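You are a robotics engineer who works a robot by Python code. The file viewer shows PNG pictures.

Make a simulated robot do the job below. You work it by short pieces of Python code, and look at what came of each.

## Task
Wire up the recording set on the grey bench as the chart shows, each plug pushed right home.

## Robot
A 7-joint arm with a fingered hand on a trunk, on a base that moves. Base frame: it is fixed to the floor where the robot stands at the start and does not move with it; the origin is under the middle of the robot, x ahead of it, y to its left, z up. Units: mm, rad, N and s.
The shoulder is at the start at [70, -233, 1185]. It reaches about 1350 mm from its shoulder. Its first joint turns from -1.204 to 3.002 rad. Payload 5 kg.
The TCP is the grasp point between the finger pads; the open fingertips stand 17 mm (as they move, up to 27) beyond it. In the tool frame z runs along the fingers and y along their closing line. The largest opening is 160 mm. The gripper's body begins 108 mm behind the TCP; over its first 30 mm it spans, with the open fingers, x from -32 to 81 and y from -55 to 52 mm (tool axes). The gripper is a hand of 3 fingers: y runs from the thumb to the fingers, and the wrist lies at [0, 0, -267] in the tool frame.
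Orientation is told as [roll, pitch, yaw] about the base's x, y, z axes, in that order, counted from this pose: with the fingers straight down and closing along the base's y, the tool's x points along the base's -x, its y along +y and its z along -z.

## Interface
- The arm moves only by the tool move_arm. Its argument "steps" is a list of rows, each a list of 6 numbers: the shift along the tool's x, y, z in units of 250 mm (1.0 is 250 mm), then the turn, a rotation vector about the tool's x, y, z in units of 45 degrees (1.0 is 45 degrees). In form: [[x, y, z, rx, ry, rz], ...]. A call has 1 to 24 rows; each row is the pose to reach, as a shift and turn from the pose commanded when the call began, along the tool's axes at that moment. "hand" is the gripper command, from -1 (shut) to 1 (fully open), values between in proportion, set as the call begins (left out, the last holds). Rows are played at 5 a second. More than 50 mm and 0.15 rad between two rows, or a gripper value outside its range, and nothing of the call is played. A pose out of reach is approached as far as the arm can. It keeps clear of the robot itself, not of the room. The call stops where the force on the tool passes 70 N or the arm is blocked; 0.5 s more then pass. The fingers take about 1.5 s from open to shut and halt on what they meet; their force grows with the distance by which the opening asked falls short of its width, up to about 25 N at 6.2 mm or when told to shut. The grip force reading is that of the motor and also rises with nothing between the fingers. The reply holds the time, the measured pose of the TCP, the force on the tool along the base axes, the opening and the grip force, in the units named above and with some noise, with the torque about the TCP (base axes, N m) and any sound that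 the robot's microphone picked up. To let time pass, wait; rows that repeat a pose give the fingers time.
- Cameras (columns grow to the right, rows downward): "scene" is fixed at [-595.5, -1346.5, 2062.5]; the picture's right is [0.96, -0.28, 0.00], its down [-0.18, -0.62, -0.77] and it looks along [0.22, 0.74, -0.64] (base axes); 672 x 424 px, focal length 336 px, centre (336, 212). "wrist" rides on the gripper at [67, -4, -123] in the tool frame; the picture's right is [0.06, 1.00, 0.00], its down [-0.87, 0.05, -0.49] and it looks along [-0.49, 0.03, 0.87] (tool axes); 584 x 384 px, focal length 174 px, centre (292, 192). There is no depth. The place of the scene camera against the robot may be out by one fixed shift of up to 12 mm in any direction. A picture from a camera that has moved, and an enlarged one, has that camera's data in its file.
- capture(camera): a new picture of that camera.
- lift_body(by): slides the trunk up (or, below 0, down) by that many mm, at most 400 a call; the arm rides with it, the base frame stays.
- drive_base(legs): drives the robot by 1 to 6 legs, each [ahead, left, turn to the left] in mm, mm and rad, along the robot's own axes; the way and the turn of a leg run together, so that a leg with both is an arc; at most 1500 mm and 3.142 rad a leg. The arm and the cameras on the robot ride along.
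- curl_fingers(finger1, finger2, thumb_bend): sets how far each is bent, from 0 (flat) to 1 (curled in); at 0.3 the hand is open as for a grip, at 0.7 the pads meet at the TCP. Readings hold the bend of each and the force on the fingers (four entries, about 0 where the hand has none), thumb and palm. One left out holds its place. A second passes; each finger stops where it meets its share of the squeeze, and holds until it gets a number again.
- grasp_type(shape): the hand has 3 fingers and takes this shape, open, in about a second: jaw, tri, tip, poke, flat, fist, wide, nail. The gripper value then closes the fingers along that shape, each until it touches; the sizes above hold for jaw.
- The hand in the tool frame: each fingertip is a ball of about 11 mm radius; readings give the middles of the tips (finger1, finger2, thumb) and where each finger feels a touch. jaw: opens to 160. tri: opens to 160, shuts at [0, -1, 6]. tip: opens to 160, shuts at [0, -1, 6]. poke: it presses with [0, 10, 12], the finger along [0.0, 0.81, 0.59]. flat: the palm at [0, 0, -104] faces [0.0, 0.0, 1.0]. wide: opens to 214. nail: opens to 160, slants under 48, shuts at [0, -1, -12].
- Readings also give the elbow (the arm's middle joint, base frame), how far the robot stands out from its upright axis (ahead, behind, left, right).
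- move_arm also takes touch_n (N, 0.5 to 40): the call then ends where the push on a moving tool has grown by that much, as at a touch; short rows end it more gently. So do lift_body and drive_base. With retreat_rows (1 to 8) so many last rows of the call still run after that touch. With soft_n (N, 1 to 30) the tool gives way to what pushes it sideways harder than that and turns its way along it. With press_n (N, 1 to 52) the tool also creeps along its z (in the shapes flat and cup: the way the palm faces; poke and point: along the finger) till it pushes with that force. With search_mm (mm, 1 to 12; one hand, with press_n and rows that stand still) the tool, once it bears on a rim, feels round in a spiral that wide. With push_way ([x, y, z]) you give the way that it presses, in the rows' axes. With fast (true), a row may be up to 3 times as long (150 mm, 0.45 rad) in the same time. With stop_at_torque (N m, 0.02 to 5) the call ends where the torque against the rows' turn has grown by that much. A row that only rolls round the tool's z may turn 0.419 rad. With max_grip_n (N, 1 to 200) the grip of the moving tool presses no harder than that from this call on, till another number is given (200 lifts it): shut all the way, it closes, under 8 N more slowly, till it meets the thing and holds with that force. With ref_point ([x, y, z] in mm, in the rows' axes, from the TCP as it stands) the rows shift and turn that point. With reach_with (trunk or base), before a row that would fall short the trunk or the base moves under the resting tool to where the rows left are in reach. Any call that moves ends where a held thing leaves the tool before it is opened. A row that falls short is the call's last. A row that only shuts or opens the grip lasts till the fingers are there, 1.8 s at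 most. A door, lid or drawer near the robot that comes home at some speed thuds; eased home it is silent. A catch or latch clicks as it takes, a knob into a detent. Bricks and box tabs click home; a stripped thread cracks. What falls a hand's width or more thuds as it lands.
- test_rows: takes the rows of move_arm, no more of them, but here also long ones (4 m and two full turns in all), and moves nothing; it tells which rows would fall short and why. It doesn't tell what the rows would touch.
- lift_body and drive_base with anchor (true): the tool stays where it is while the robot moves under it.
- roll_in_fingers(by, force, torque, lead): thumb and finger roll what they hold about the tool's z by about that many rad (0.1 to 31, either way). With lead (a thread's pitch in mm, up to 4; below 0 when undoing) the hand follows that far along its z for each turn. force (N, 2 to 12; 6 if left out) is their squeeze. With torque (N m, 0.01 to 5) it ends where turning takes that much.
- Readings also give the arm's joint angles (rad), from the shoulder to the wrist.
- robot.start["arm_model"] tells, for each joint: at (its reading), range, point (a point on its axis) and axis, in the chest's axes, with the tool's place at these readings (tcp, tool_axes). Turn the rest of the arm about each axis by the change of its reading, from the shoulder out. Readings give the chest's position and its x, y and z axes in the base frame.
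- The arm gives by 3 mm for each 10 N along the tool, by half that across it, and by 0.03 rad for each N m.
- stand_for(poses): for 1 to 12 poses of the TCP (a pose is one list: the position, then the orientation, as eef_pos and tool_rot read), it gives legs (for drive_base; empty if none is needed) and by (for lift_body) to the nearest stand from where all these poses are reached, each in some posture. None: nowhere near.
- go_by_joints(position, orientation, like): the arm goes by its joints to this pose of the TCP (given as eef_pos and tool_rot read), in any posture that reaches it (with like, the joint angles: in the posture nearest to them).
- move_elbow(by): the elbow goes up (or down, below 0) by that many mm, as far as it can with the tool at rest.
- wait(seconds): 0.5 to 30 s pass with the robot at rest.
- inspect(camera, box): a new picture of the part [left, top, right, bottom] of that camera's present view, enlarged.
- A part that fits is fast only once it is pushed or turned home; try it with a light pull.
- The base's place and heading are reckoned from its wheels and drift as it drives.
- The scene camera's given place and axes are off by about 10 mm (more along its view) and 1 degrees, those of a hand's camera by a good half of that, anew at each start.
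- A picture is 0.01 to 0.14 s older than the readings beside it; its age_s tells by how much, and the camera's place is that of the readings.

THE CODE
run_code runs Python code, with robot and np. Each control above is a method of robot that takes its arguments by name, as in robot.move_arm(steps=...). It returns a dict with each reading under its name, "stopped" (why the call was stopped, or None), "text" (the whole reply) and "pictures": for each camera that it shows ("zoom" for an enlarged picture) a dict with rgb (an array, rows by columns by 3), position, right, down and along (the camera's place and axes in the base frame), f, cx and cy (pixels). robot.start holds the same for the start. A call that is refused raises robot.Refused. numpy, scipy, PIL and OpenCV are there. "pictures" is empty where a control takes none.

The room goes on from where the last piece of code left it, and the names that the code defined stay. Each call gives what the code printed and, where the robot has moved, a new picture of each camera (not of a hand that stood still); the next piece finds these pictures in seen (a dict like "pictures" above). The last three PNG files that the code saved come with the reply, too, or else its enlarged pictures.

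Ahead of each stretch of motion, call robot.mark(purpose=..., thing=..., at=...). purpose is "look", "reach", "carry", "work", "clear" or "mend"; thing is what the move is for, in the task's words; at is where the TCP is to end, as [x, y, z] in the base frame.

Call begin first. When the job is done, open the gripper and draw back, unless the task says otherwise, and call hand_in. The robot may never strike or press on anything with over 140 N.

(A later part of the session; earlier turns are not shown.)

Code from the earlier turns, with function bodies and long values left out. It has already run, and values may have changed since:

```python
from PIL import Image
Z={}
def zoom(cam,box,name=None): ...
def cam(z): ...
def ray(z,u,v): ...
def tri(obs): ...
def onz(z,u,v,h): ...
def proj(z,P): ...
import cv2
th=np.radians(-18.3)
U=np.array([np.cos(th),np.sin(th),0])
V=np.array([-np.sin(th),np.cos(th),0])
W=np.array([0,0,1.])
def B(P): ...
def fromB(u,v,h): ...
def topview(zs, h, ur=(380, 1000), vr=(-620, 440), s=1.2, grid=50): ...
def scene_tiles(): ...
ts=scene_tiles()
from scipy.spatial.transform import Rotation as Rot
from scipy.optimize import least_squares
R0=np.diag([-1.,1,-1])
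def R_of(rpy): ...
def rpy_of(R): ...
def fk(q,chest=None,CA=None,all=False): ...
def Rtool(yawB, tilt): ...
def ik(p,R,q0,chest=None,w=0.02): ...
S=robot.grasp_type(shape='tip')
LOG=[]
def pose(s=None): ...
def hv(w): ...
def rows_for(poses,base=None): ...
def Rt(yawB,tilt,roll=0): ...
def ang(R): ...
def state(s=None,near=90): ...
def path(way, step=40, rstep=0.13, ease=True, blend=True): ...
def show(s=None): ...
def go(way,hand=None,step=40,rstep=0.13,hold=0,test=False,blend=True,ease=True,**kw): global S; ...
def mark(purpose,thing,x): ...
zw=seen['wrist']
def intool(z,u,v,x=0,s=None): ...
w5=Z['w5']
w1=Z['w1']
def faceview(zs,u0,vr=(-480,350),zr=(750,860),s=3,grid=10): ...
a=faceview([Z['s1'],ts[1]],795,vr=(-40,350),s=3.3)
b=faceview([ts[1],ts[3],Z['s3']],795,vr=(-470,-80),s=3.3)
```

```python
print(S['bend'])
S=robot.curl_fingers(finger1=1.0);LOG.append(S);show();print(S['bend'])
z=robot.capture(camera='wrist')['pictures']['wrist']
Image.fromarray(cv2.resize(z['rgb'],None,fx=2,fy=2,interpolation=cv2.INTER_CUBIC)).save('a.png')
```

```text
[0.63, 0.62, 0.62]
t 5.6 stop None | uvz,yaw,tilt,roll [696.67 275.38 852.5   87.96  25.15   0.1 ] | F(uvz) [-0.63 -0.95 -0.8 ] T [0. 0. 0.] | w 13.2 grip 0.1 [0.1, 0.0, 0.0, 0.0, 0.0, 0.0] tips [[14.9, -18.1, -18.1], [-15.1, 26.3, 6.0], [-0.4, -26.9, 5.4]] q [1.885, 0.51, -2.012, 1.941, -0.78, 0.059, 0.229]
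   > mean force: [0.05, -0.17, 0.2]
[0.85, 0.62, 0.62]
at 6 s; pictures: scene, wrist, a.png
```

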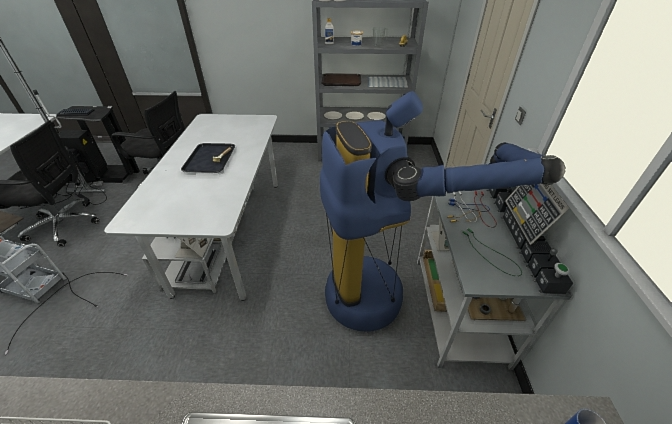

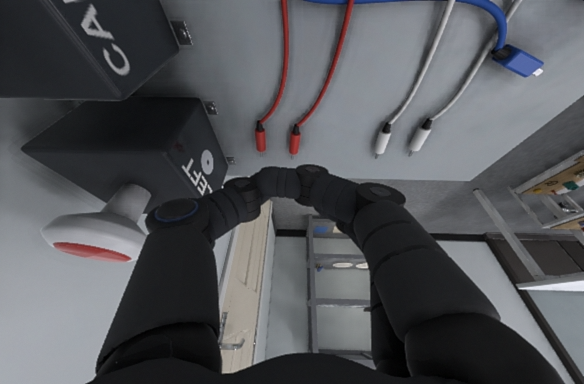

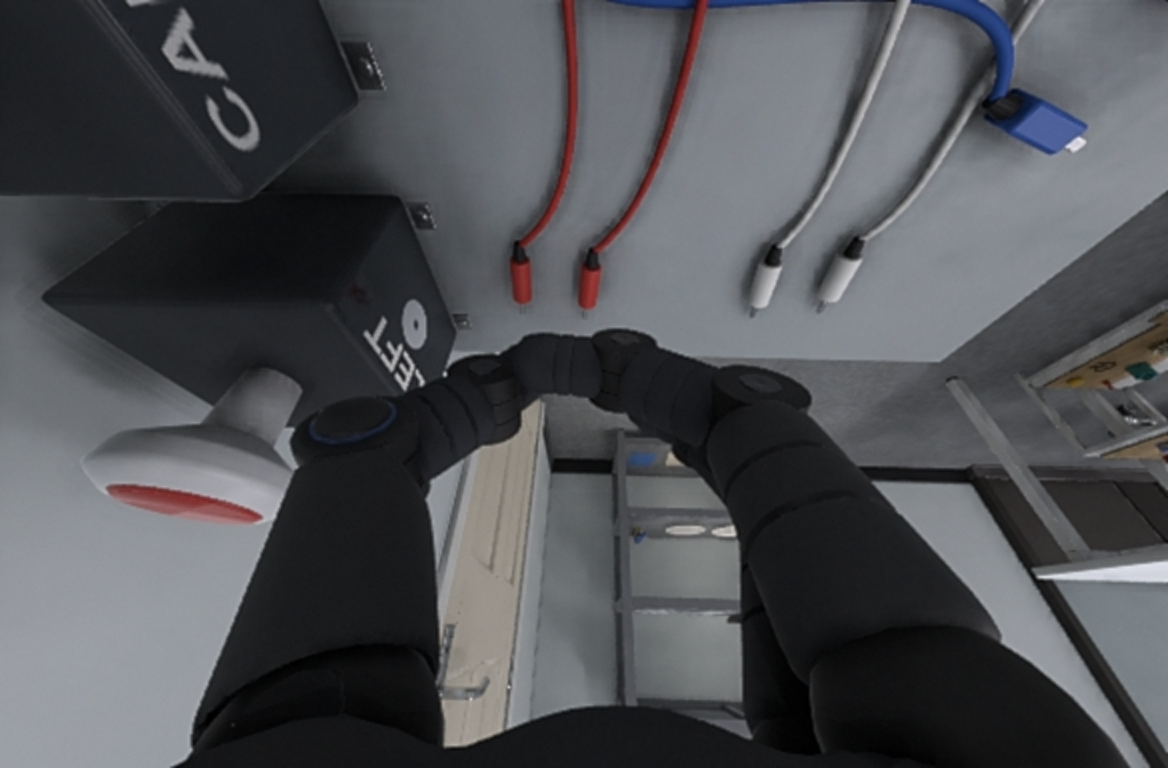

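```python
def Rz(d): return Rot.from_euler('z',d,degrees=True).as_matrix()
def Rx(d): return Rot.from_euler('x',d,degrees=True).as_matrix()
def Ry(d): return Rot.from_euler('y',d,degrees=True).as_matrix()
RB=Rz(np.degrees(th))
G={'p':np.array([-7.5,-0.5,5.5]),'R':Rz(26)@R0}   # working frame riding on the tool
def Rg(yaw,tilt,roll): return RB@Rz(yaw)@Ry(-tilt)@Rx(roll)
def topose(x):
    R=Rg(*x[3:6])@G['R'];return fromB(*x[:3])-R@G['p'],R
def state(s=None,near=90):
    p,R=pose(s);M=RB.T@R@G['R'].T
    a=Rot.from_matrix(M).as_euler('ZYX',degrees=True);a[1]=-a[1];a[0]=(a[0]-near+180)%360-180+near
    return np.r_[B(p+R@G['p']),a]
def path(way,step=40,rstep=0.13,ease=True,blend=True):
    Wp=np.array([state()]+[list(w)+[0]*(6-len(w)) for w in way],float)
    if blend and len(Wp)>2:
        for _ in range(3):
            N=[Wp[0]]
            for i in range(len(Wp)-1):
                a,b=Wp[i],Wp[i+1]
                if i>0:N.append(.75*a+.25*b)
                if i<len(Wp)-2:N.append(.25*a+.75*b)
            N.append(Wp[-1]);Wp=np.array(N)
    d=np.diff(Wp,axis=0)
    c=np.maximum(np.linalg.norm(d[:,:3],axis=1)/step,np.radians(np.linalg.norm(d[:,3:],axis=1))/rstep)
    s=np.r_[0,np.cumsum(c+1e-9)];L=s[-1]
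    if ease and L>2.5:
        n=int(np.ceil(L+1.3));w=np.ones(n);w[0]=.55;w[-2]=.8;w[-1]=.4
        t=np.cumsum(w)/w.sum()*L
    else:
        n=max(1,int(np.ceil(L)));t=np.arange(1,n+1)/n*L
    X=np.array([np.interp(t,s,Wp[:,j]) for j in range(6)]).T
    return [topose(x) for x in X]
def mark(purpose,thing,x):
    x=list(x)+[0]*(6-len(x));robot.mark(purpose=purpose,thing=thing,at=[round(float(c),1) for c in topose(x)[0]])
def tipsB(s=None):
    s=s or S;p,R=pose(s);return np.array([B(p+R@np.array(t)) for t in s['fingertips']])
def curl(**k):
    global S
    S=robot.curl_fingers(**k);LOG.append(S);show();print('bend',S['bend'])
VIEW={}
def snap(name,box=None):
    z=zoom('wrist',box) if box else robot.capture(camera='wrist')['pictures']['wrist']
    z=dict(z);z['pose']=pose();z['tips']=np.array(S['fingertips']);VIEW[name]=z;return z
for k,s_ in (('w1',robot.start),('w2',robot.start),('w3',robot.start),('w4',S),('w5',S),('w6',S),('w7',S),('w8',S)):
    VIEW[k]=dict(Z[k],pose=pose(s_))
x=[695.2,292.8,800,86.5,6,5]
p_,R_=topose([695.2,292.8,771.5,86.5,6,5])
for t in ([15,61,6],[-15,21,6],[0,-22,5]): print(B(p_+R_@np.array(t)))
mark('reach','red lead plug',[695.2,292.8,771.5,86.5,6,5])
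curl(finger1=0.45,finger2=0.65,thumb_bend=0.65)
go([x],hold=1)
print(tipsB())
z=snap('p1',[215,110,375,230])
```

```text
[647.11 248.37 770.01]
[672.5  291.36 772.68]
[717.9  294.24 770.32]
t 6.9 stop None | uvz,yaw,tilt,roll [697.49 284.48 850.71  59.61  22.41  11.73] | F(uvz) [-0.16 -0.47  0.1 ] T [ 0.01 -0.01 -0.03] | w 37.0 grip 0.1 [0.1, 0.0, 0.1, 0.0, 0.1, 0.0] tips [[15.0, 26.8, 7.2], [-15.2, 21.6, 6.5], [-0.6, -22.1, 4.3]] q [1.885, 0.51, -2.012, 1.941, -0.78, 0.059, 0.229]
   > mean force: [-0.07, 0.04, 0.01]
bend [0.61, 0.65, 0.65]
t 8.8 stop None | uvz,yaw,tilt,roll [695.94 291.31 800.22  86.64   6.04   4.74] | F(uvz) [ 0.22 -0.35  0.  ] T [ 0.   -0.01  0.01] | w 69.1 grip 0.0 [0.0, 0.0, 0.0, 0.0, 0.0, 0.0] tips [[14.9, 60.3, 6.2], [-15.2, 21.6, 6.5], [-0.6, -22.1, 4.3]] q [1.934, 0.25, -2.15, 1.728, -0.913, 0.321, -0.166]
   > joints allow a turn about the tool's z of: [3.316, -2.967]
[[648.53 247.17 798.28]
 [672.57 289.83 800.84]
 [718.55 293.3  799.9 ]]
at 9 s; pictures: scene, wrist, 032_zoom.png
```

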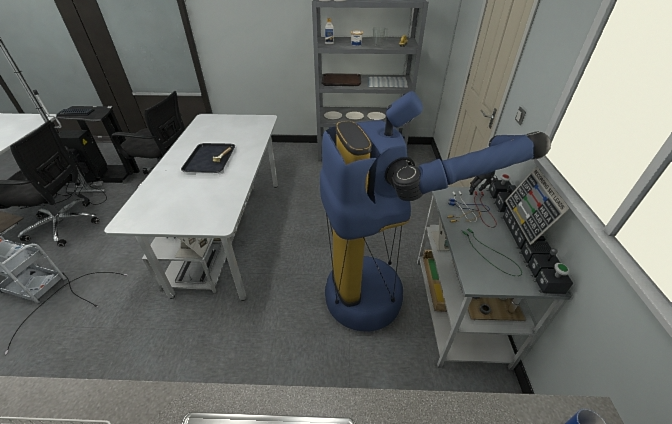

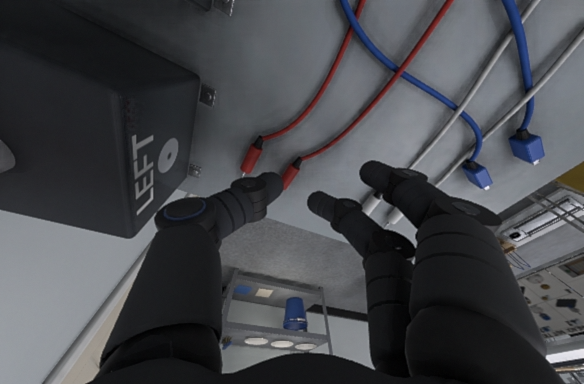

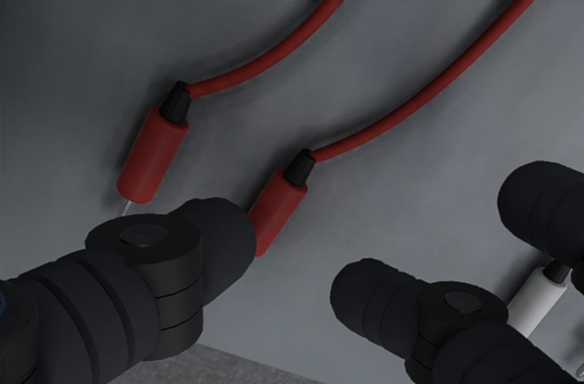

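```python
def draw(z,pts=(),circ=(),scale=2,lines=()):
    im=cv2.resize(np.ascontiguousarray(z['rgb']),None,fx=scale,fy=scale,interpolation=cv2.INTER_CUBIC)
    im=np.clip(255*(im/255.)**0.7,0,255).astype(np.uint8)
    for P in pts:
        a=(proj(z,P)+0.0)*scale;cv2.drawMarker(im,(int(a[0]),int(a[1])),(0,255,0),cv2.MARKER_CROSS,10,1)
    for P,r in circ:
        d=P-z['position'];L=np.linalg.norm(d);d/=L;a=np.cross(d,[0.3,0.2,1]);a/=np.linalg.norm(a);b=np.cross(d,a)
        c=P-d*r*r/L;rr=r*np.sqrt(1-r*r/L/L)
        for t in np.linspace(0,2*np.pi,60):
            q=proj(z,c+rr*(a*np.cos(t)+b*np.sin(t)))*scale;cv2.circle(im,(int(round(q[0])),int(round(q[1]))),1,(255,255,0),-1)
    for P,Q in lines:
        a=proj(z,P)*scale;b=proj(z,Q)*scale;cv2.line(im,tuple(int(round(c)) for c in a),tuple(int(round(c)) for c in b),(0,255,255),1,cv2.LINE_AA)
    return im
z=VIEW['p1'];p,R=z['pose']
Image.fromarray(draw(z,circ=[(p+R@t,11) for t in z['tips']])).save('a.png')
z=snap('p2',[140,80,290,190]);Image.fromarray(draw(z)).save('b.png')
Image.fromarray(draw(VIEW['w2'])).save('c.png')
for k,z in VIEW.items():
    p,R=z['pose'];print(k,R.T@(z['position']-p),R.T@z['along'],R.T@z['right'],z['f'],z['cx'],z['cy'])
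```

```text
w1 [  66.84   -5.06 -122.56] [-0.49  0.03  0.87] [ 0.06  1.   -0.  ] 462.0 297.3 509.7
w2 [  66.84   -5.06 -122.56] [-0.49  0.03  0.87] [ 0.06  1.   -0.  ] 514.0 297.9 301.3
w3 [  66.84   -5.06 -122.56] [-0.49  0.03  0.87] [ 0.06  1.   -0.  ] 423.5 710.5 467.2
w4 [  67.9    -4.6  -122.48] [-0.49  0.03  0.87] [ 0.06  1.   -0.  ] 290.4 287.0 128.6
w5 [  67.9    -4.6  -122.48] [-0.49  0.03  0.87] [ 0.06  1.   -0.  ] 1028.1 348.1 543.5
w6 [  67.9    -4.6  -122.48] [-0.49  0.03  0.87] [ 0.06  1.   -0.  ] 1016.3 -1039.5 977.5
w7 [  67.9    -4.6  -122.48] [-0.49  0.03  0.87] [ 0.06  1.   -0.  ] 1215.0 -496.9 572.5
w8 [  67.9    -4.6  -122.48] [-0.49  0.03  0.87] [ 0.06  1.   -0.  ] 1113.8 816.8 428.8
p1 [  65.9    -5.14 -122.55] [-0.49  0.03  0.87] [ 0.06  1.   -0.  ] 556.9 282.4 262.4
p2 [  65.9    -5.14 -122.55] [-0.49  0.03  0.87] [ 0.06  1.   -0.  ] 607.5 560.8 391.0
at 9 s; pictures: a.png, b.png, c.png
```

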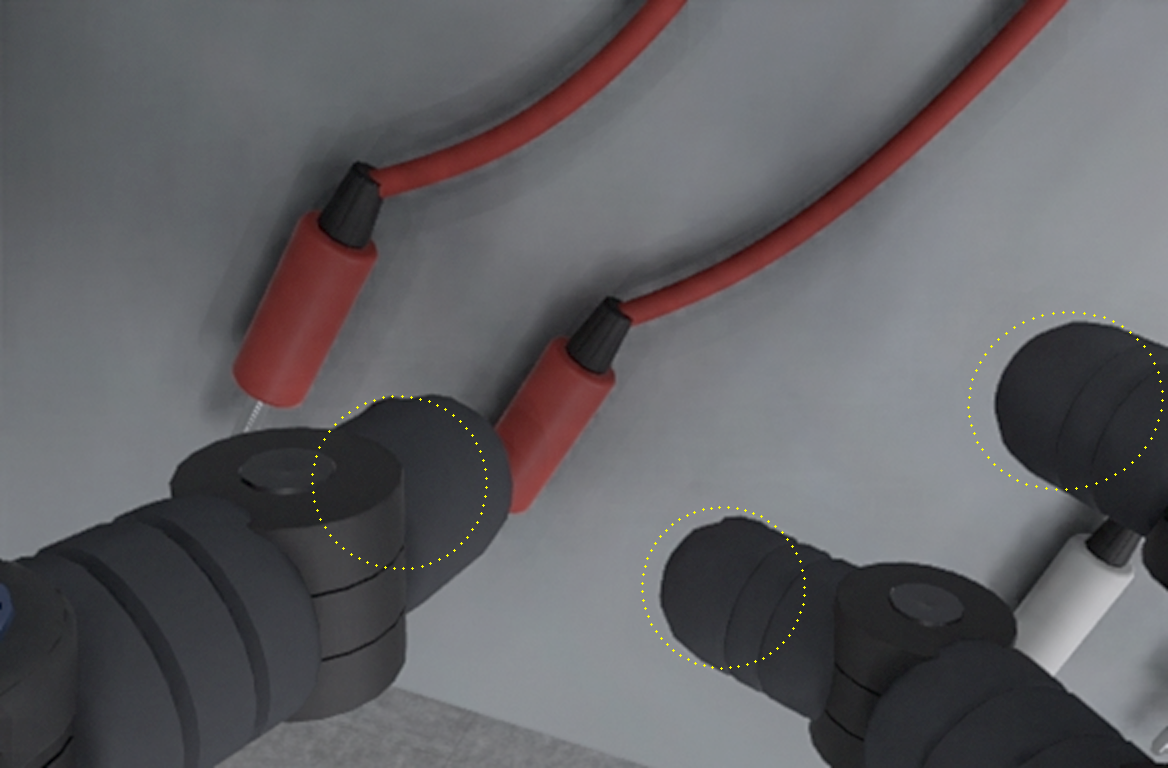

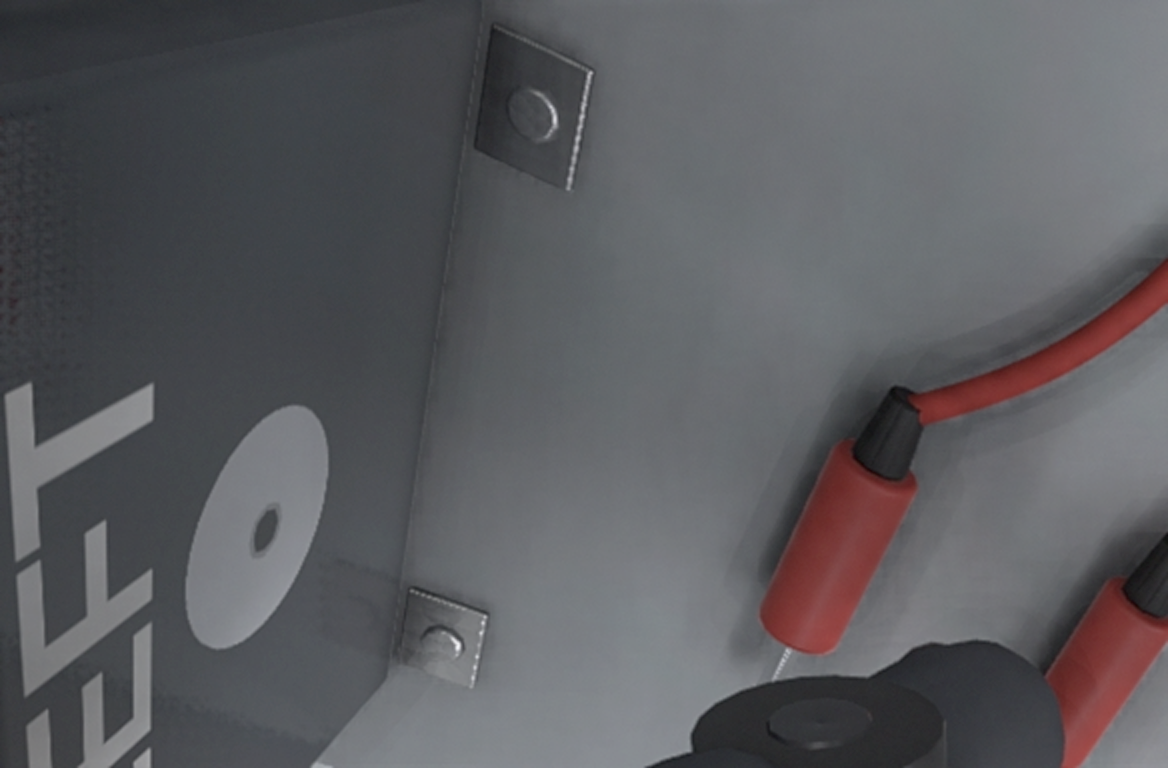

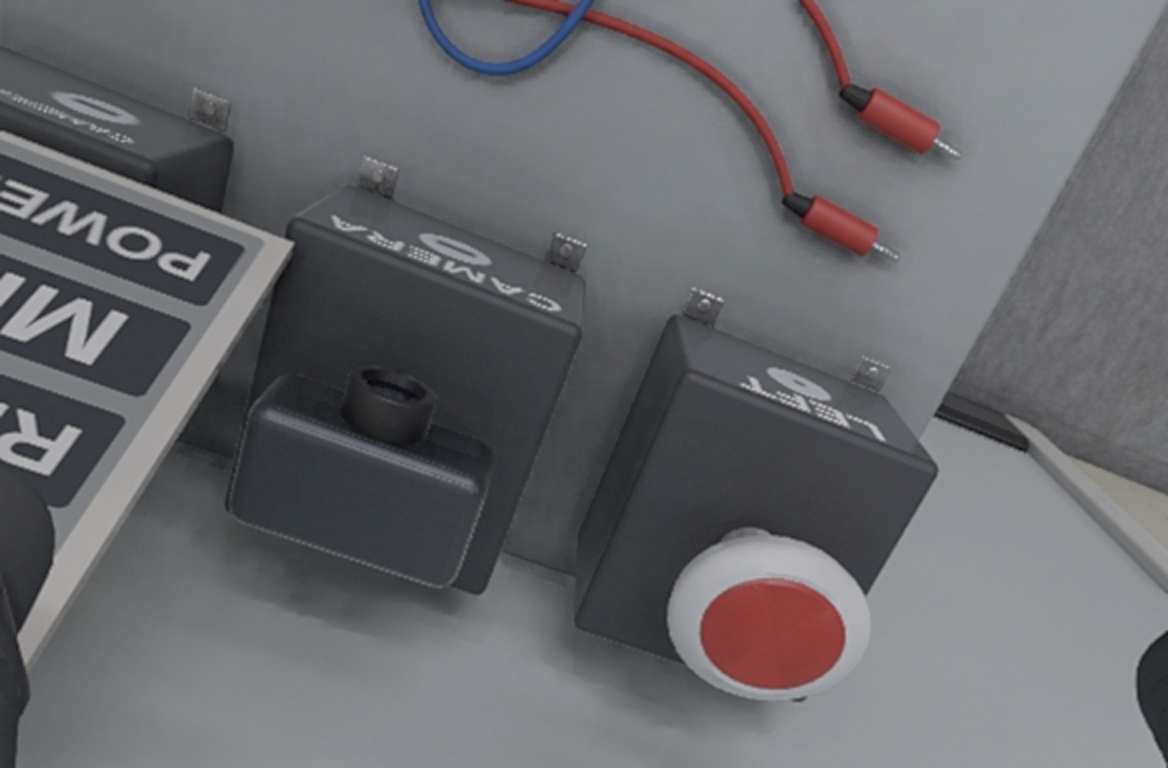

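```python
VIEW['f2']=dict(LOG[0]['pictures']['wrist'],pose=pose(LOG[0]))
OBS={'br1':[('w2',435.5,186),('w8',428,232),('p2',220.5,321)],
'br2':[('w2',352,152),('p2',267,57),('f2',211.5,107.3)],
'br3':[('w2',283.5,124.5),('f2',184,33)],
'LEFT':[('w2',400,191.5),('w8',279.5,239.5),('p2',133,265.5)],
'r2b':[('w2',393.5,99),('w5',155,128),('p2',451.5,199)],
'r1b':[('w2',421.5,45.5),('w5',375,148),('p1',308,154)],
'r1t':[('w2',479,77.5),('w5',352,351)],'r2t':[('w2',448.5,128.5),('w5',170,337)],
'Ttop':[('w8',179,214),('p2',77,191.5)]}
TOBS=[('p1',np.array(VIEW['p1']['tips'][0]),542.5,203.5),('p1',np.array(VIEW['p1']['tips'][1]),369,296.5),('p1',np.array(VIEW['p1']['tips'][2]),212.5,241)]
CAL=np.zeros(6)
def cor(z,c=None):
    c=CAL if c is None else c
    A=np.array([z['right'],z['down'],z['along']]).T
    u_,_,vt=np.linalg.svd(A);A=u_@vt
    A2=A@Rot.from_rotvec(c[3:]/1000).as_matrix()
    return dict(z,position=np.array(z['position'])+A@c[:3],right=A2[:,0],down=A2[:,1],along=A2[:,2])
def BA(verbose=True):
    names=list(OBS);X0=np.array([tri([(VIEW[v],a,b) for v,a,b in OBS[n]])[0] for n in names])
    def f(x,det=False):
        c=x[:6];X=x[6:].reshape(-1,3);r=[];C={}
        for n,P in zip(names,X):
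            for v,a,b in OBS[n]:
                z=C.setdefault(v,cor(VIEW[v],c)) if v not in C else C[v]
                d=np.linalg.norm(P-z['position'])
                r+=list((proj(z,P)-[a,b])/z['f']*d/0.5)
        for v,t,a,b in TOBS:
            z=cor(VIEW[v],c);p,R=z['pose'];r+=list((proj(z,p+R@t)-[a,b])/z['f']*140/0.7)
        r+=list(c[:3]/4)+list(c[3:]/7)
        return np.array(r)
    s=least_squares(f,np.r_[np.zeros(6),X0.ravel()])
    cov=np.linalg.inv(s.jac.T@s.jac);sd=np.sqrt(np.diag(cov))
    X=s.x[6:].reshape(-1,3)
    if verbose:
        print('cal',s.x[:6],'sd',sd[:6],'rms',np.sqrt(np.mean(s.fun**2)))
        i=0
        for j,n in enumerate(names):
            k=2*len(OBS[n]);print(n,B(X[j]),sd[6+3*j:9+3*j],'res mm',s.fun[i:i+k]*0.5);i+=k
        print('tips',s.fun[i:-6]*0.7)
    return s.x[:6],dict(zip(names,X))
CAL,PTS=BA()
```

```text
Traceback (most recent call last):
  File "code15", line 2, in <module>
    VIEW['f2']=dict(LOG[0]['pictures']['wrist'],pose=pose(LOG[0]))
                    ~~~~~~~~~~~~~~~~~~^^^^^^^^^
KeyError: 'wrist'
at 9 s; pictures: none, as the robot has not moved
```

```python
VIEW['f2']=dict(zw,pose=VIEW['w5']['pose'])
OBS={'br1':[('w2',435.5,186),('w8',428,232),('p2',220.5,321)],
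'br2':[('w2',352,152),('p2',267,57),('f2',211.5,107.3)],
'br3':[('w2',283.5,124.5),('f2',184,33)],
'LEFT':[('w2',400,191.5),('w8',279.5,239.5),('p2',133,265.5)],
'r2b':[('w2',393.5,99),('w5',155,128),('p2',451.5,199)],
'r1b':[('w2',421.5,45.5),('w5',375,148),('p1',308,154)],
'r1t':[('w2',479,77.5),('w5',352,351)],'r2t':[('w2',448.5,128.5),('w5',170,337)],
'Ttop':[('w8',179,214),('p2',77,191.5)]}
TOBS=[('p1',np.array(VIEW['p1']['tips'][0]),542.5,203.5),('p1',np.array(VIEW['p1']['tips'][1]),369,296.5),('p1',np.array(VIEW['p1']['tips'][2]),212.5,241)]
CAL=np.zeros(6)
def cor(z,c=None):
    c=CAL if c is None else c
    A=np.array([z['right'],z['down'],z['along']]).T
    u_,_,vt=np.linalg.svd(A);A=u_@vt
    A2=A@Rot.from_rotvec(c[3:]/1000).as_matrix()
    return dict(z,position=np.array(z['position'])+A@c[:3],right=A2[:,0],down=A2[:,1],along=A2[:,2])
def BA(verbose=True):
    names=list(OBS);X0=np.array([tri([(VIEW[v],a,b) for v,a,b in OBS[n]])[0] for n in names])
    def f(x,det=False):
        c=x[:6];X=x[6:].reshape(-1,3);r=[];C={}
        for n,P in zip(names,X):
            for v,a,b in OBS[n]:
                if v not in C:C[v]=cor(VIEW[v],c)
                z=C[v]
                d=np.linalg.norm(P-z['position'])
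                r+=list((proj(z,P)-[a,b])/z['f']*d/0.5)
        for v,t,a,b in TOBS:
            z=cor(VIEW[v],c);p,R=z['pose'];r+=list((proj(z,p+R@t)-[a,b])/z['f']*140/0.7)
        r+=list(c[:3]/4)+list(c[3:]/7)
        return np.array(r)
    s=least_squares(f,np.r_[np.zeros(6),X0.ravel()])
    cov=np.linalg.inv(s.jac.T@s.jac);sd=np.sqrt(np.diag(cov))
    X=s.x[6:].reshape(-1,3)
    if verbose:
        print('cal',s.x[:6],'sd',sd[:6],'rms',np.sqrt(np.mean(s.fun**2)))
        i=0
        for j,n in enumerate(names):
            k=2*len(OBS[n]);print(n,B(X[j]),sd[6+3*j:9+3*j],'res mm',s.fun[i:i+k]*0.5);i+=k
        print('tips',s.fun[i:-6]*0.7)
    return s.x[:6],dict(zip(names,X))
CAL,PTS=BA()
```

```text
cal [-3.14 -0.14  1.78  0.88  4.12 -7.45] sd [0.74 0.6  0.93 3.18 3.47 4.18] rms 0.4971993577598709
br1 [785.16 337.95 760.48] [0.92 0.99 1.51] res mm [-0.1   0.19  0.02  0.13  0.19 -0.06]
br2 [787.21 262.96 757.47] [0.94 0.65 1.65] res mm [-0.09  0.6   0.55 -0.46  0.16  0.41]
br3 [787.92 203.78 757.43] [1.11 0.63 1.97] res mm [-0.13  0.02  0.04  0.04]
LEFT [791.8  300.94 799.98] [0.9  0.77 1.22] res mm [ 0.12 -0.14 -0.03 -0.1  -0.12  0.02]
r2b [738.03 274.12 761.74] [0.63 0.73 1.67] res mm [-0.09  0.06 -0.11 -0.17  0.1   0.31]
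r1b [697.53 275.65 763.29] [0.47 0.77 1.47] res mm [ 0.14 -0.38 -0.35  0.08 -0.11 -0.12]
r1t [700.22 324.88 765.48] [0.59 1.01 1.5 ] res mm [ 0.11 -0.21 -0.3  -0.03]
r2t [740.45 322.71 765.56] [0.74 0.95 1.52] res mm [ 0.14 -0.16 -0.24 -0.05]
Ttop [792.38 277.63 818.22] [1.88 1.11 2.07] res mm [-0.41 -0.18  0.2   0.32]
tips [ 0.5  -0.13  0.51 -0.26 -0.82  0.13]
at 9 s; pictures: none, as the robot has not moved
```

```python
go([[698.3,292.5,778,86.6,6,5]],step=15)
go([[698.3,292.5,767,86.6,6,5]],step=1.0,ease=False,touch_n=1.5)
print(tipsB())
z=cor(snap('p3',[240,150,350,230]));p,R=z['pose']
Image.fromarray(draw(z,circ=[(p+R@t,11) for t in z['tips']])).save('a.png')
```

```text
t 9.7 stop None | uvz,yaw,tilt,roll [698.33 293.57 775.91  86.64   5.97   4.9 ] | F(uvz) [ 0.13  0.25 -0.5 ] T [-0.01  0.03 -0.01] | w 69.1 grip 0.1 [0.0, 0.0, 0.0, 0.0, 0.0, 0.0] tips [[14.9, 60.3, 6.2], [-15.2, 21.6, 6.5], [-0.6, -22.1, 4.3]] q [1.901, 0.243, -2.161, 1.709, -0.902, 0.302, -0.178]
   > joints allow a turn about the tool's z of: [3.316, -2.967]
t 11.0 stop stopped in row 4: the force on the tool changed by as much as was asked; the commanded pose now lies on the row's line, as far along as the tool got | uvz,yaw,tilt,roll [700.08 293.73 776.01  86.64   6.02   4.79] | F(uvz) [ 0.28 -0.85  2.  ] T [ 0.01 -0.04 -0.04] | w 68.4 grip 0.9 [0.0, 0.0, 0.0, 0.0, 2.0, 0.2] tips [[14.9, 60.3, 6.2], [-15.2, 21.6, 6.5], [-0.6, -22.1, 4.3]] q [1.899, 0.243, -2.161, 1.709, -0.902, 0.298, -0.178]
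   > touch: [-, -, [6.4, -24.1, 18.9]]
   > joints allow a turn about the tool's z of: [3.316, -2.967]
   > stopped in row 4: the force on the tool changed by as much as was asked; the commanded pose now lies on the row's line, as far along as the tool got
[[652.68 249.59 774.14]
 [676.71 292.25 776.66]
 [722.7  295.73 775.68]]
at 11 s; pictures: scene, wrist, a.png
```

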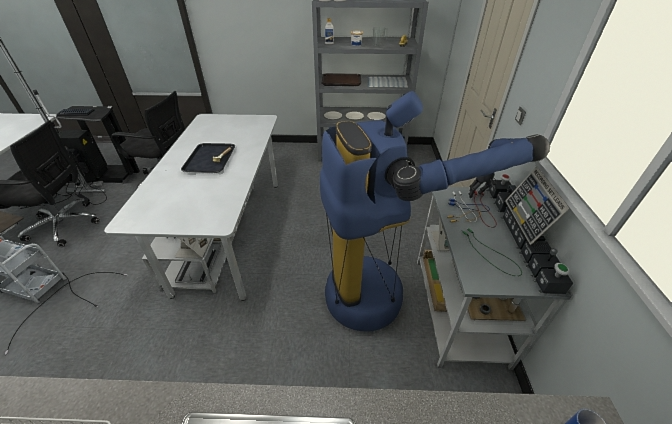

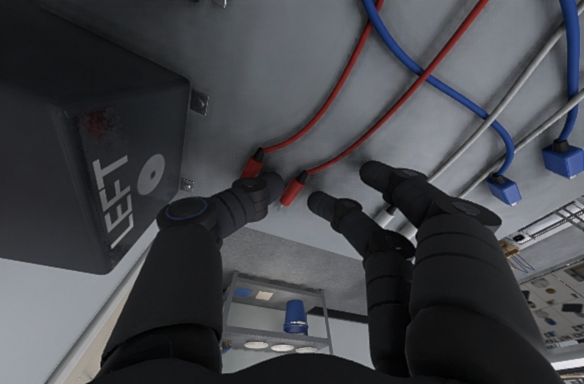

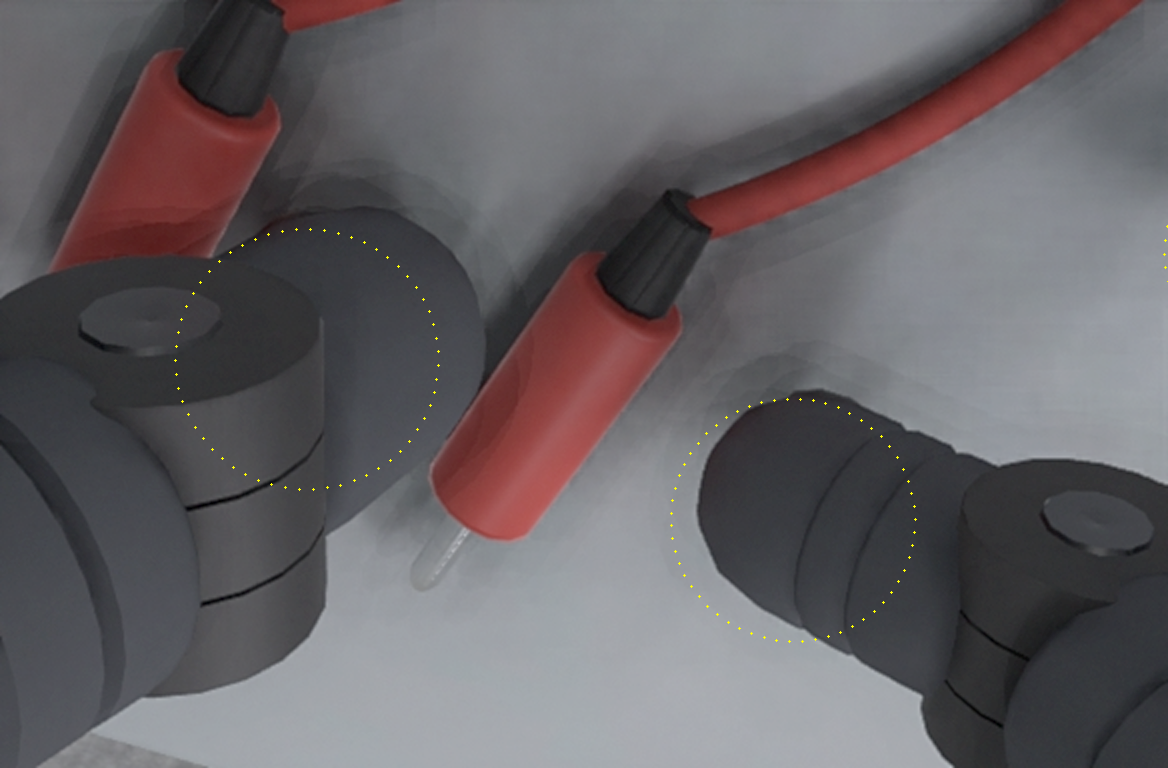

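```python
np.set_printoptions(precision=3,suppress=True)
for k in ('w1','w5','p1','p3'):
    z=VIEW[k];p,R=z['pose'];print(k,z['position'],R.T@(z['position']-p),R.T@z['along'],R.T@z['right'])
for i in range(4):
    r=robot.capture(camera='wrist');z=r['pictures']['wrist'];print(z['position'],z['along'],r.get('eef_pos'),r.get('tool_rot'),r.get('joint angles'),r.get('wrist_force'))
print(r['text'])
for s in LOG:
    p,R=fk(s['joint angles'],np.array(s['chest position']),np.array(s['chest axes']).T)
    p2,R2=fk(s['joint angles'],np.array(s['chest position']),np.array(s['chest axes']))
    print(s['t'],np.array(s['eef_pos']),np.array(s['eef_pos'])-p,np.array(s['eef_pos'])-p2,s['chest position'],s['robot x, y, heading'])
```

```text
w1 [ 733.7  -44.8 1179.3] [  66.836   -5.056 -122.562] [-0.491  0.032  0.87 ] [ 0.064  0.998 -0.001]
w5 [712.9 -65.4 934.5] [  67.904   -4.602 -122.484] [-0.491  0.03   0.871] [ 0.061  0.998 -0.   ]
p1 [767.4 -30.5 917.4] [  65.9     -5.144 -122.549] [-0.49   0.031  0.871] [ 0.061  0.998 -0.001]
p3 [770.3 -31.8 893.1] [  68.047   -3.043 -122.678] [-0.491  0.033  0.871] [ 0.063  0.998 -0.002]
[770.3 -31.8 893.1] [-0.104  0.594 -0.798] None None None None
[770.3 -31.8 893.1] [-0.104  0.594 -0.798] None None None None
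[770.3 -31.8 893.1] [-0.104  0.594 -0.798] None None None None
[770.3 -31.8 893.1] [-0.104  0.594 -0.798] None None None None
taken
4.3 [747.9  42.6 852.5] [ 4.362 -2.231 -4.348] [  1.261  -0.228 -11.162] [4.8, -3.4, 1183.3] [0.0, -1.7, -0.001]
5.6 [747.9  42.7 852.5] [ 4.362 -2.131 -4.348] [  1.261  -0.128 -11.162] [4.8, -3.4, 1183.3] [0.0, -1.7, -0.001]
6.9 [747.9  42.7 852.5] [ 4.362 -2.131 -4.348] [  1.261  -0.128 -11.162] [4.8, -3.4, 1183.3] [0.0, -1.7, -0.001]
8.8 [752.5  49.9 804.7] [ 3.05 -3.77 -6.27] [ -0.742  -1.772 -13.622] [5.9, -2.0, 1184.3] [0.0, -1.7, -0.001]
9.7 [755.5  51.3 780.4] [ 3.284 -2.05  -5.62 ] [ -0.819  -0.314 -13.162] [6.1, -1.9, 1184.3] [0.0, -1.7, -0.001]
11.0 [757.2  50.9 780.5] [ 4.943 -2.288 -4.259] [  0.983  -0.467 -11.494] [5.8, -2.0, 1184.3] [0.0, -1.7, -0.001]
at 11 s; pictures: none, as the robot has not moved
```

```python
np.set_printoptions(precision=2,suppress=True)
C0=np.array([67.2,-4.4,-122.6])
CAx=np.mean([z['pose'][1].T@np.array([z['right'],z['down'],z['along']]).T for z in VIEW.values()],axis=0);u_,_,vt=np.linalg.svd(CAx);CAx=u_@vt
def campose(z):
    A=np.array([z['right'],z['down'],z['along']]).T;u_,_,vt=np.linalg.svd(A);A=u_@vt
    R=A@CAx.T;return np.array(z['position'])-R@C0,R
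for z in VIEW.values(): z['pose']=campose(z)
def snap(name,box=None):
    z=zoom('wrist',box) if box else robot.capture(camera='wrist')['pictures']['wrist']
    z=dict(z);z['pose']=campose(z);z['tips']=np.array(S['fingertips']);VIEW[name]=z;return z
z=snap('p4',[125,80,275,205]);Image.fromarray(draw(z)).save('b.png')
OBS['r1b'].append(('p3',344,105));OBS['r1t'].append(('p3',211,291.5))
CAL,PTS=BA()
z=cor(VIEW['p3']);p,R=z['pose'];print(B(p),B(pose()[0]))
Image.fromarray(draw(z,circ=[(p+R@t,r_) for t,r_ in zip(z['tips'],(11,11,12))])).save('a.png')
```

```text
cal [-4.45  0.57  1.99  1.78  6.67 -3.86] sd [0.74 0.6  0.88 3.15 3.45 4.17] rms 0.5846192885480241
br1 [785.7  338.53 760.33] [0.91 0.98 1.5 ] res mm [-0.07  0.14  0.07  0.18  0.13 -0.14]
br2 [787.59 263.44 757.56] [0.92 0.64 1.65] res mm [ 0.01  0.68  0.56 -0.71  0.31  0.52]
br3 [788.   204.03 758.34] [1.1  0.6  1.96] res mm [-0.18  0.03  0.06  0.06]
LEFT [792.23 301.22 800.29] [0.88 0.76 1.21] res mm [ 0.23 -0.18  0.06  0.03 -0.18 -0.21]
r2b [738.47 274.63 762.02] [0.63 0.73 1.67] res mm [-0.06  0.17 -0.   -0.06  0.17  0.11]
r1b [697.88 275.73 764.38] [0.45 0.71 1.3 ] res mm [-0.12 -0.54 -0.14  0.18  0.38 -0.33 -0.86  0.3 ]
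r1t [700.59 325.37 765.56] [0.51 0.92 1.27] res mm [-0.02 -0.38 -0.12 -0.17 -0.4   0.23]
r2t [740.97 323.27 765.61] [0.73 0.94 1.52] res mm [ 0.11 -0.13 -0.19 -0.04]
Ttop [793.15 278.45 817.99] [1.84 1.1  2.07] res mm [-0.15 -0.07  0.08  0.12]
tips [ 0.28  0.13  0.54  0.   -0.68  0.59]
[701.79 284.67 780.52] [702.92 286.08 780.5 ]
at 11 s; pictures: b.png, a.png
```

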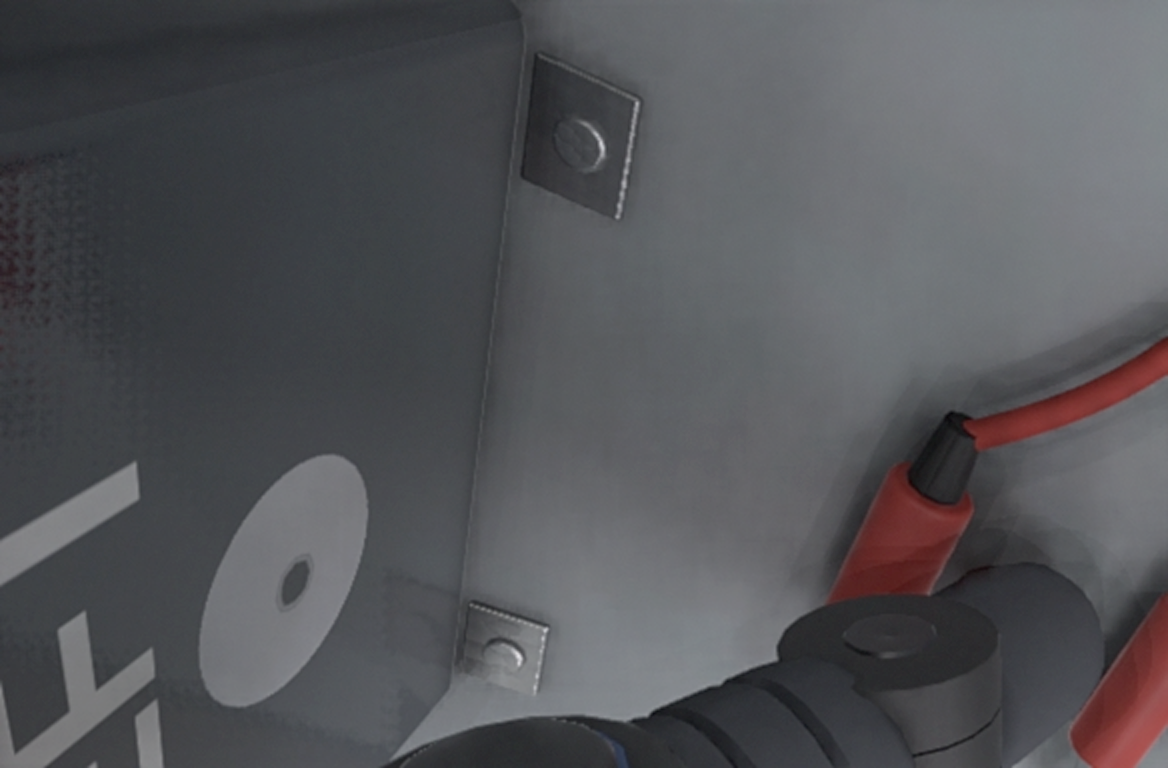

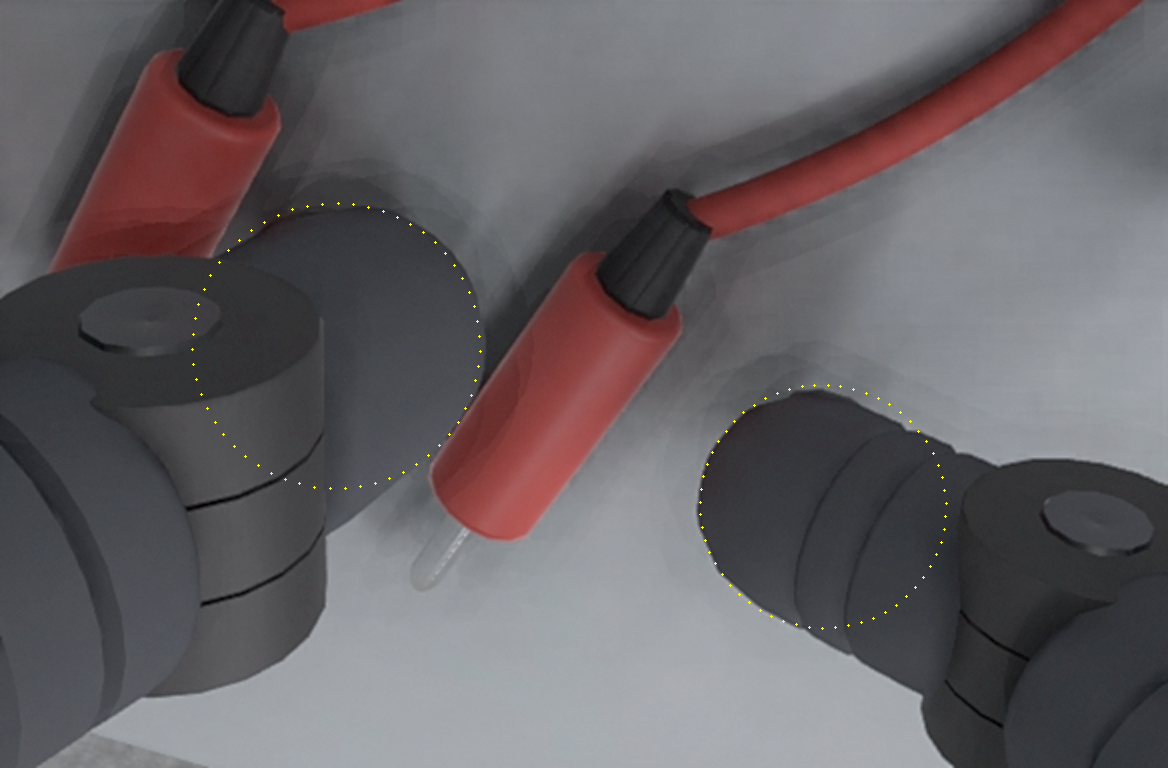

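```python
OBS['br2'].append(('p4',290.5,72));OBS['br1'].append(('p4',252,327.5));OBS['LEFT'].append(('p4',147.5,291.5));OBS['r2b'].append(('p4',480.5,210.5));OBS['Ttop'].append(('p4',68,231.5))
TOBS=[('p3',np.array(VIEW['p3']['tips'][1]),411,255),('p3',np.array(VIEW['p3']['tips'][2]),170,174)]
CAL,PTS=BA()
z=cor(VIEW['p3']);p,R=z['pose']
print([B(p+R@t) for t in z['tips']])
for h in (765,769):
    print(h,{n:B(onz(z,a/2,b/2,h)) for n,(a,b) in {'tip':(422,583),'boot':(688,210),'fL':(431,472),'fR':(527,533),'rL':(577,259),'rR':(682,322)}.items()})
zs=zoom('scene',[450,165,520,215])
```

```text
cal [-4.22  0.58  2.54  3.94  3.42  1.71] sd [0.77 0.65 0.96 3.25 3.21 4.44] rms 0.6238034620415469
br1 [786.02 338.11 759.35] [0.85 0.97 1.51] res mm [-0.    0.09  0.13  0.11  0.45 -0.2  -0.42  0.05]
br2 [787.56 262.94 757.06] [0.89 0.61 1.63] res mm [ 0.02  0.85  0.6  -0.73  0.11  0.58  0.27  0.02]
br3 [787.38 203.51 758.09] [1.08 0.58 1.93] res mm [-0.13  0.02  0.04  0.04]
LEFT [792.49 300.83 799.29] [0.84 0.74 1.16] res mm [ 0.28 -0.13  0.08 -0.11  0.03 -0.41 -0.22  0.27]
r2b [738.39 274.21 761.31] [0.57 0.73 1.58] res mm [-0.26  0.06  0.03 -0.39  0.43 -0.12 -0.55  0.78]
r1b [697.88 275.88 763.74] [0.46 0.77 1.32] res mm [-0.07 -0.44 -0.15  0.14  0.43 -0.3  -0.79  0.26]
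r1t [700.9  325.47 764.89] [0.52 0.98 1.33] res mm [ 0.   -0.3  -0.14 -0.19 -0.3   0.23]
r2t [741.23 323.02 764.97] [0.71 0.96 1.55] res mm [ 0.11 -0.13 -0.19 -0.04]
Ttop [793.69 278.39 816.71] [1.73 1.09 1.93] res mm [-0.28 -0.24 -0.05 -0.11  0.16  0.41]
tips [ 0.34 -0.17 -0.07  0.21]
[array([651.6 , 248.09, 774.22]), array([675.56, 290.79, 776.7 ]), array([721.54, 294.35, 775.68])]
765 {'tip': array([700.79, 324.96, 765.  ]), 'boot': array([697.79, 274.68, 765.  ]), 'fL': array([705.95, 311.17, 765.  ]), 'fR': array([694.05, 314.25, 765.  ]), 'rL': array([704.23, 283.35, 765.  ]), 'rR': array([692.49, 285.2 , 765.  ])}
769 {'tip': array([702.17, 321.49, 769.  ]), 'boot': array([699.25, 272.8 , 769.  ]), 'fL': array([707.16, 308.14, 769.  ]), 'fR': array([695.64, 311.11, 769.  ]), 'rL': array([705.49, 281.2 , 769.  ]), 'rR': array([694.13, 282.98, 769.  ])}
at 11 s; pictures: 044_zoom.png
```

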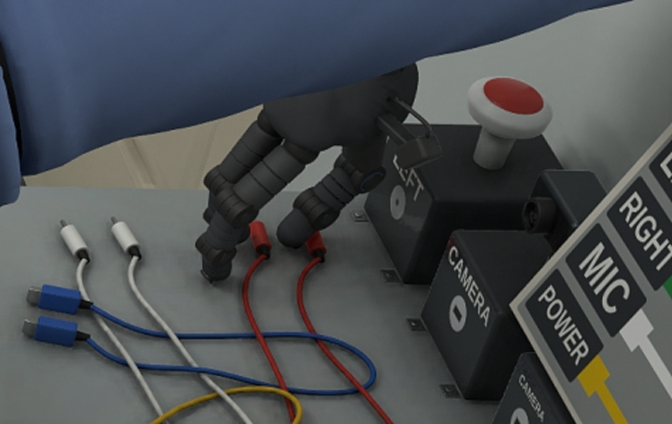

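```python
CUR={'pose':VIEW['p3']['pose'],'t':S['t']}
def pose(s=None):
    if s is not None and s is not S: return np.array(s['eef_pos'],float),R_of(s['tool_rot'])
    if CUR['t']!=S['t']:
        z=S['pictures'].get('wrist') or robot.capture(camera='wrist')['pictures']['wrist']
        CUR['pose']=campose(z);CUR['t']=S['t']
    return CUR['pose']
def show(s=None):
    s=S
    f=np.array(s['wrist_force']);T=np.array(s['ft_torque'])
    print('t',s['t'],'| state',state(),'| F',B(f),'T',B(T),'| ff',s['finger forces'],'tips',s['fingertips'],'bend',s['bend'])
    for l in s['text'].split('\n'):
        k=l.split(':')[0]
        if k not in ('t','eef_pos','tool_rot','wrist_force','ft_torque','width','gripper_force','shape','bend','finger forces','fingertips','joint angles','elbow','trunk travel left (down, up)','robot x, y, heading','stands out','chest position','chest axes',"joints allow a turn about the tool's z of"): print('   >',l)
def curl(**k):
    global S
    S=robot.curl_fingers(**k);LOG.append(S);show()
def setG(sig=29,p=(-7.8,-0.5,5.5)):
    G['p']=np.array(p,float);G['R']=Rz(sig)@R0
setG()
print(state())
go([[698.8,291.7,775.5,86.6,0,0]],step=5,rstep=0.05)
go([[698.8,291.7,771,86.6,0,0]],step=0.7,ease=False,touch_n=1.5)
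print(tipsB())
```

```text
[698.81 292.59 776.07  83.72   5.73   5.15]
t 12.2 | state [699.77 292.39 775.52  86.59  -0.16   0.14] | F [-0.19  0.25  0.2 ] T [-0.01 -0.    0.03] | ff [0.1, 0.0, 0.1, 0.0, 0.0, 0.0] tips [[14.9, 60.3, 6.2], [-15.2, 21.6, 6.5], [-0.6, -22.1, 4.3]] bend [0.45, 0.65, 0.65]
t 13.9 | state [699.37 293.34 774.13  86.55  -0.16   0.16] | F [-0.06  1.14  1.1 ] T [0.01 0.   0.01] | ff [0.0, 0.0, 0.0, 0.0, 0.5, 0.0] tips [[14.9, 60.3, 6.2], [-15.2, 21.6, 6.5], [-0.6, -22.1, 4.3]] bend [0.45, 0.65, 0.65]
   > touch: [-, -, [-0.8, -25.2, 18.8]]
   > stopped in row 6: the force on the tool changed by as much as was asked; the commanded pose now lies on the row's line, as far along as the tool got
[[654.3  246.64 773.69]
 [676.23 290.48 773.21]
 [721.96 296.16 775.26]]
at 14 s; pictures: scene, wrist
```

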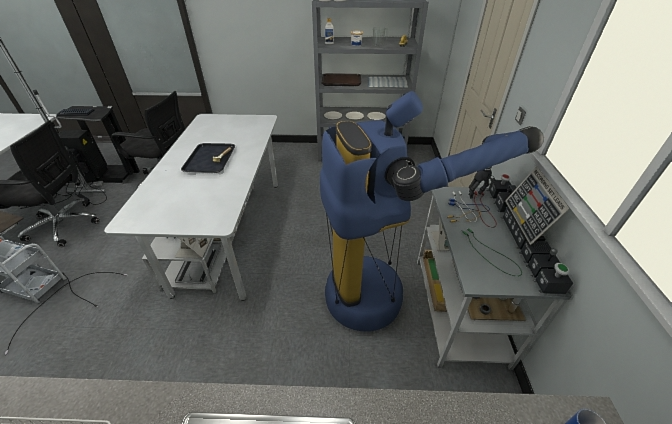

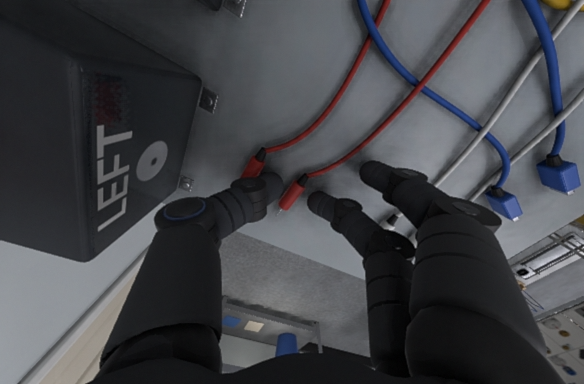

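```python
curl(finger2=0.73,thumb_bend=0.73)
print(S['gripper_force'],tipsB())
z=cor(snap('p5',[240,150,350,230]));p,R=z['pose']
Image.fromarray(draw(z,circ=[(p+R@t,r_) for t,r_ in zip(z['tips'],(11,11,12))])).save('a.png')
```

```text
t 14.9 | state [699.12 293.33 774.59  86.58  -0.14   0.21] | F [-1.33 -0.12  1.8 ] T [0.01 0.01 0.  ] | ff [0.0, 8.1, 0.0, 0.1, 7.1, 0.0] tips [[14.9, 60.3, 6.2], [-15.5, 7.3, 3.6], [0.1, -10.7, 4.8]] bend [0.45, 0.72, 0.7]
   > mean force: [-0.06, -0.21, 1.16]
   > touch: [-, [-10.1, 3.3, 13.8], [-4.2, -4.8, 10.2]]
7.2 [[654.08 246.61 774.17]
 [688.77 296.92 776.52]
 [711.74 290.61 775.25]]
at 15 s; pictures: scene, wrist, a.png
```

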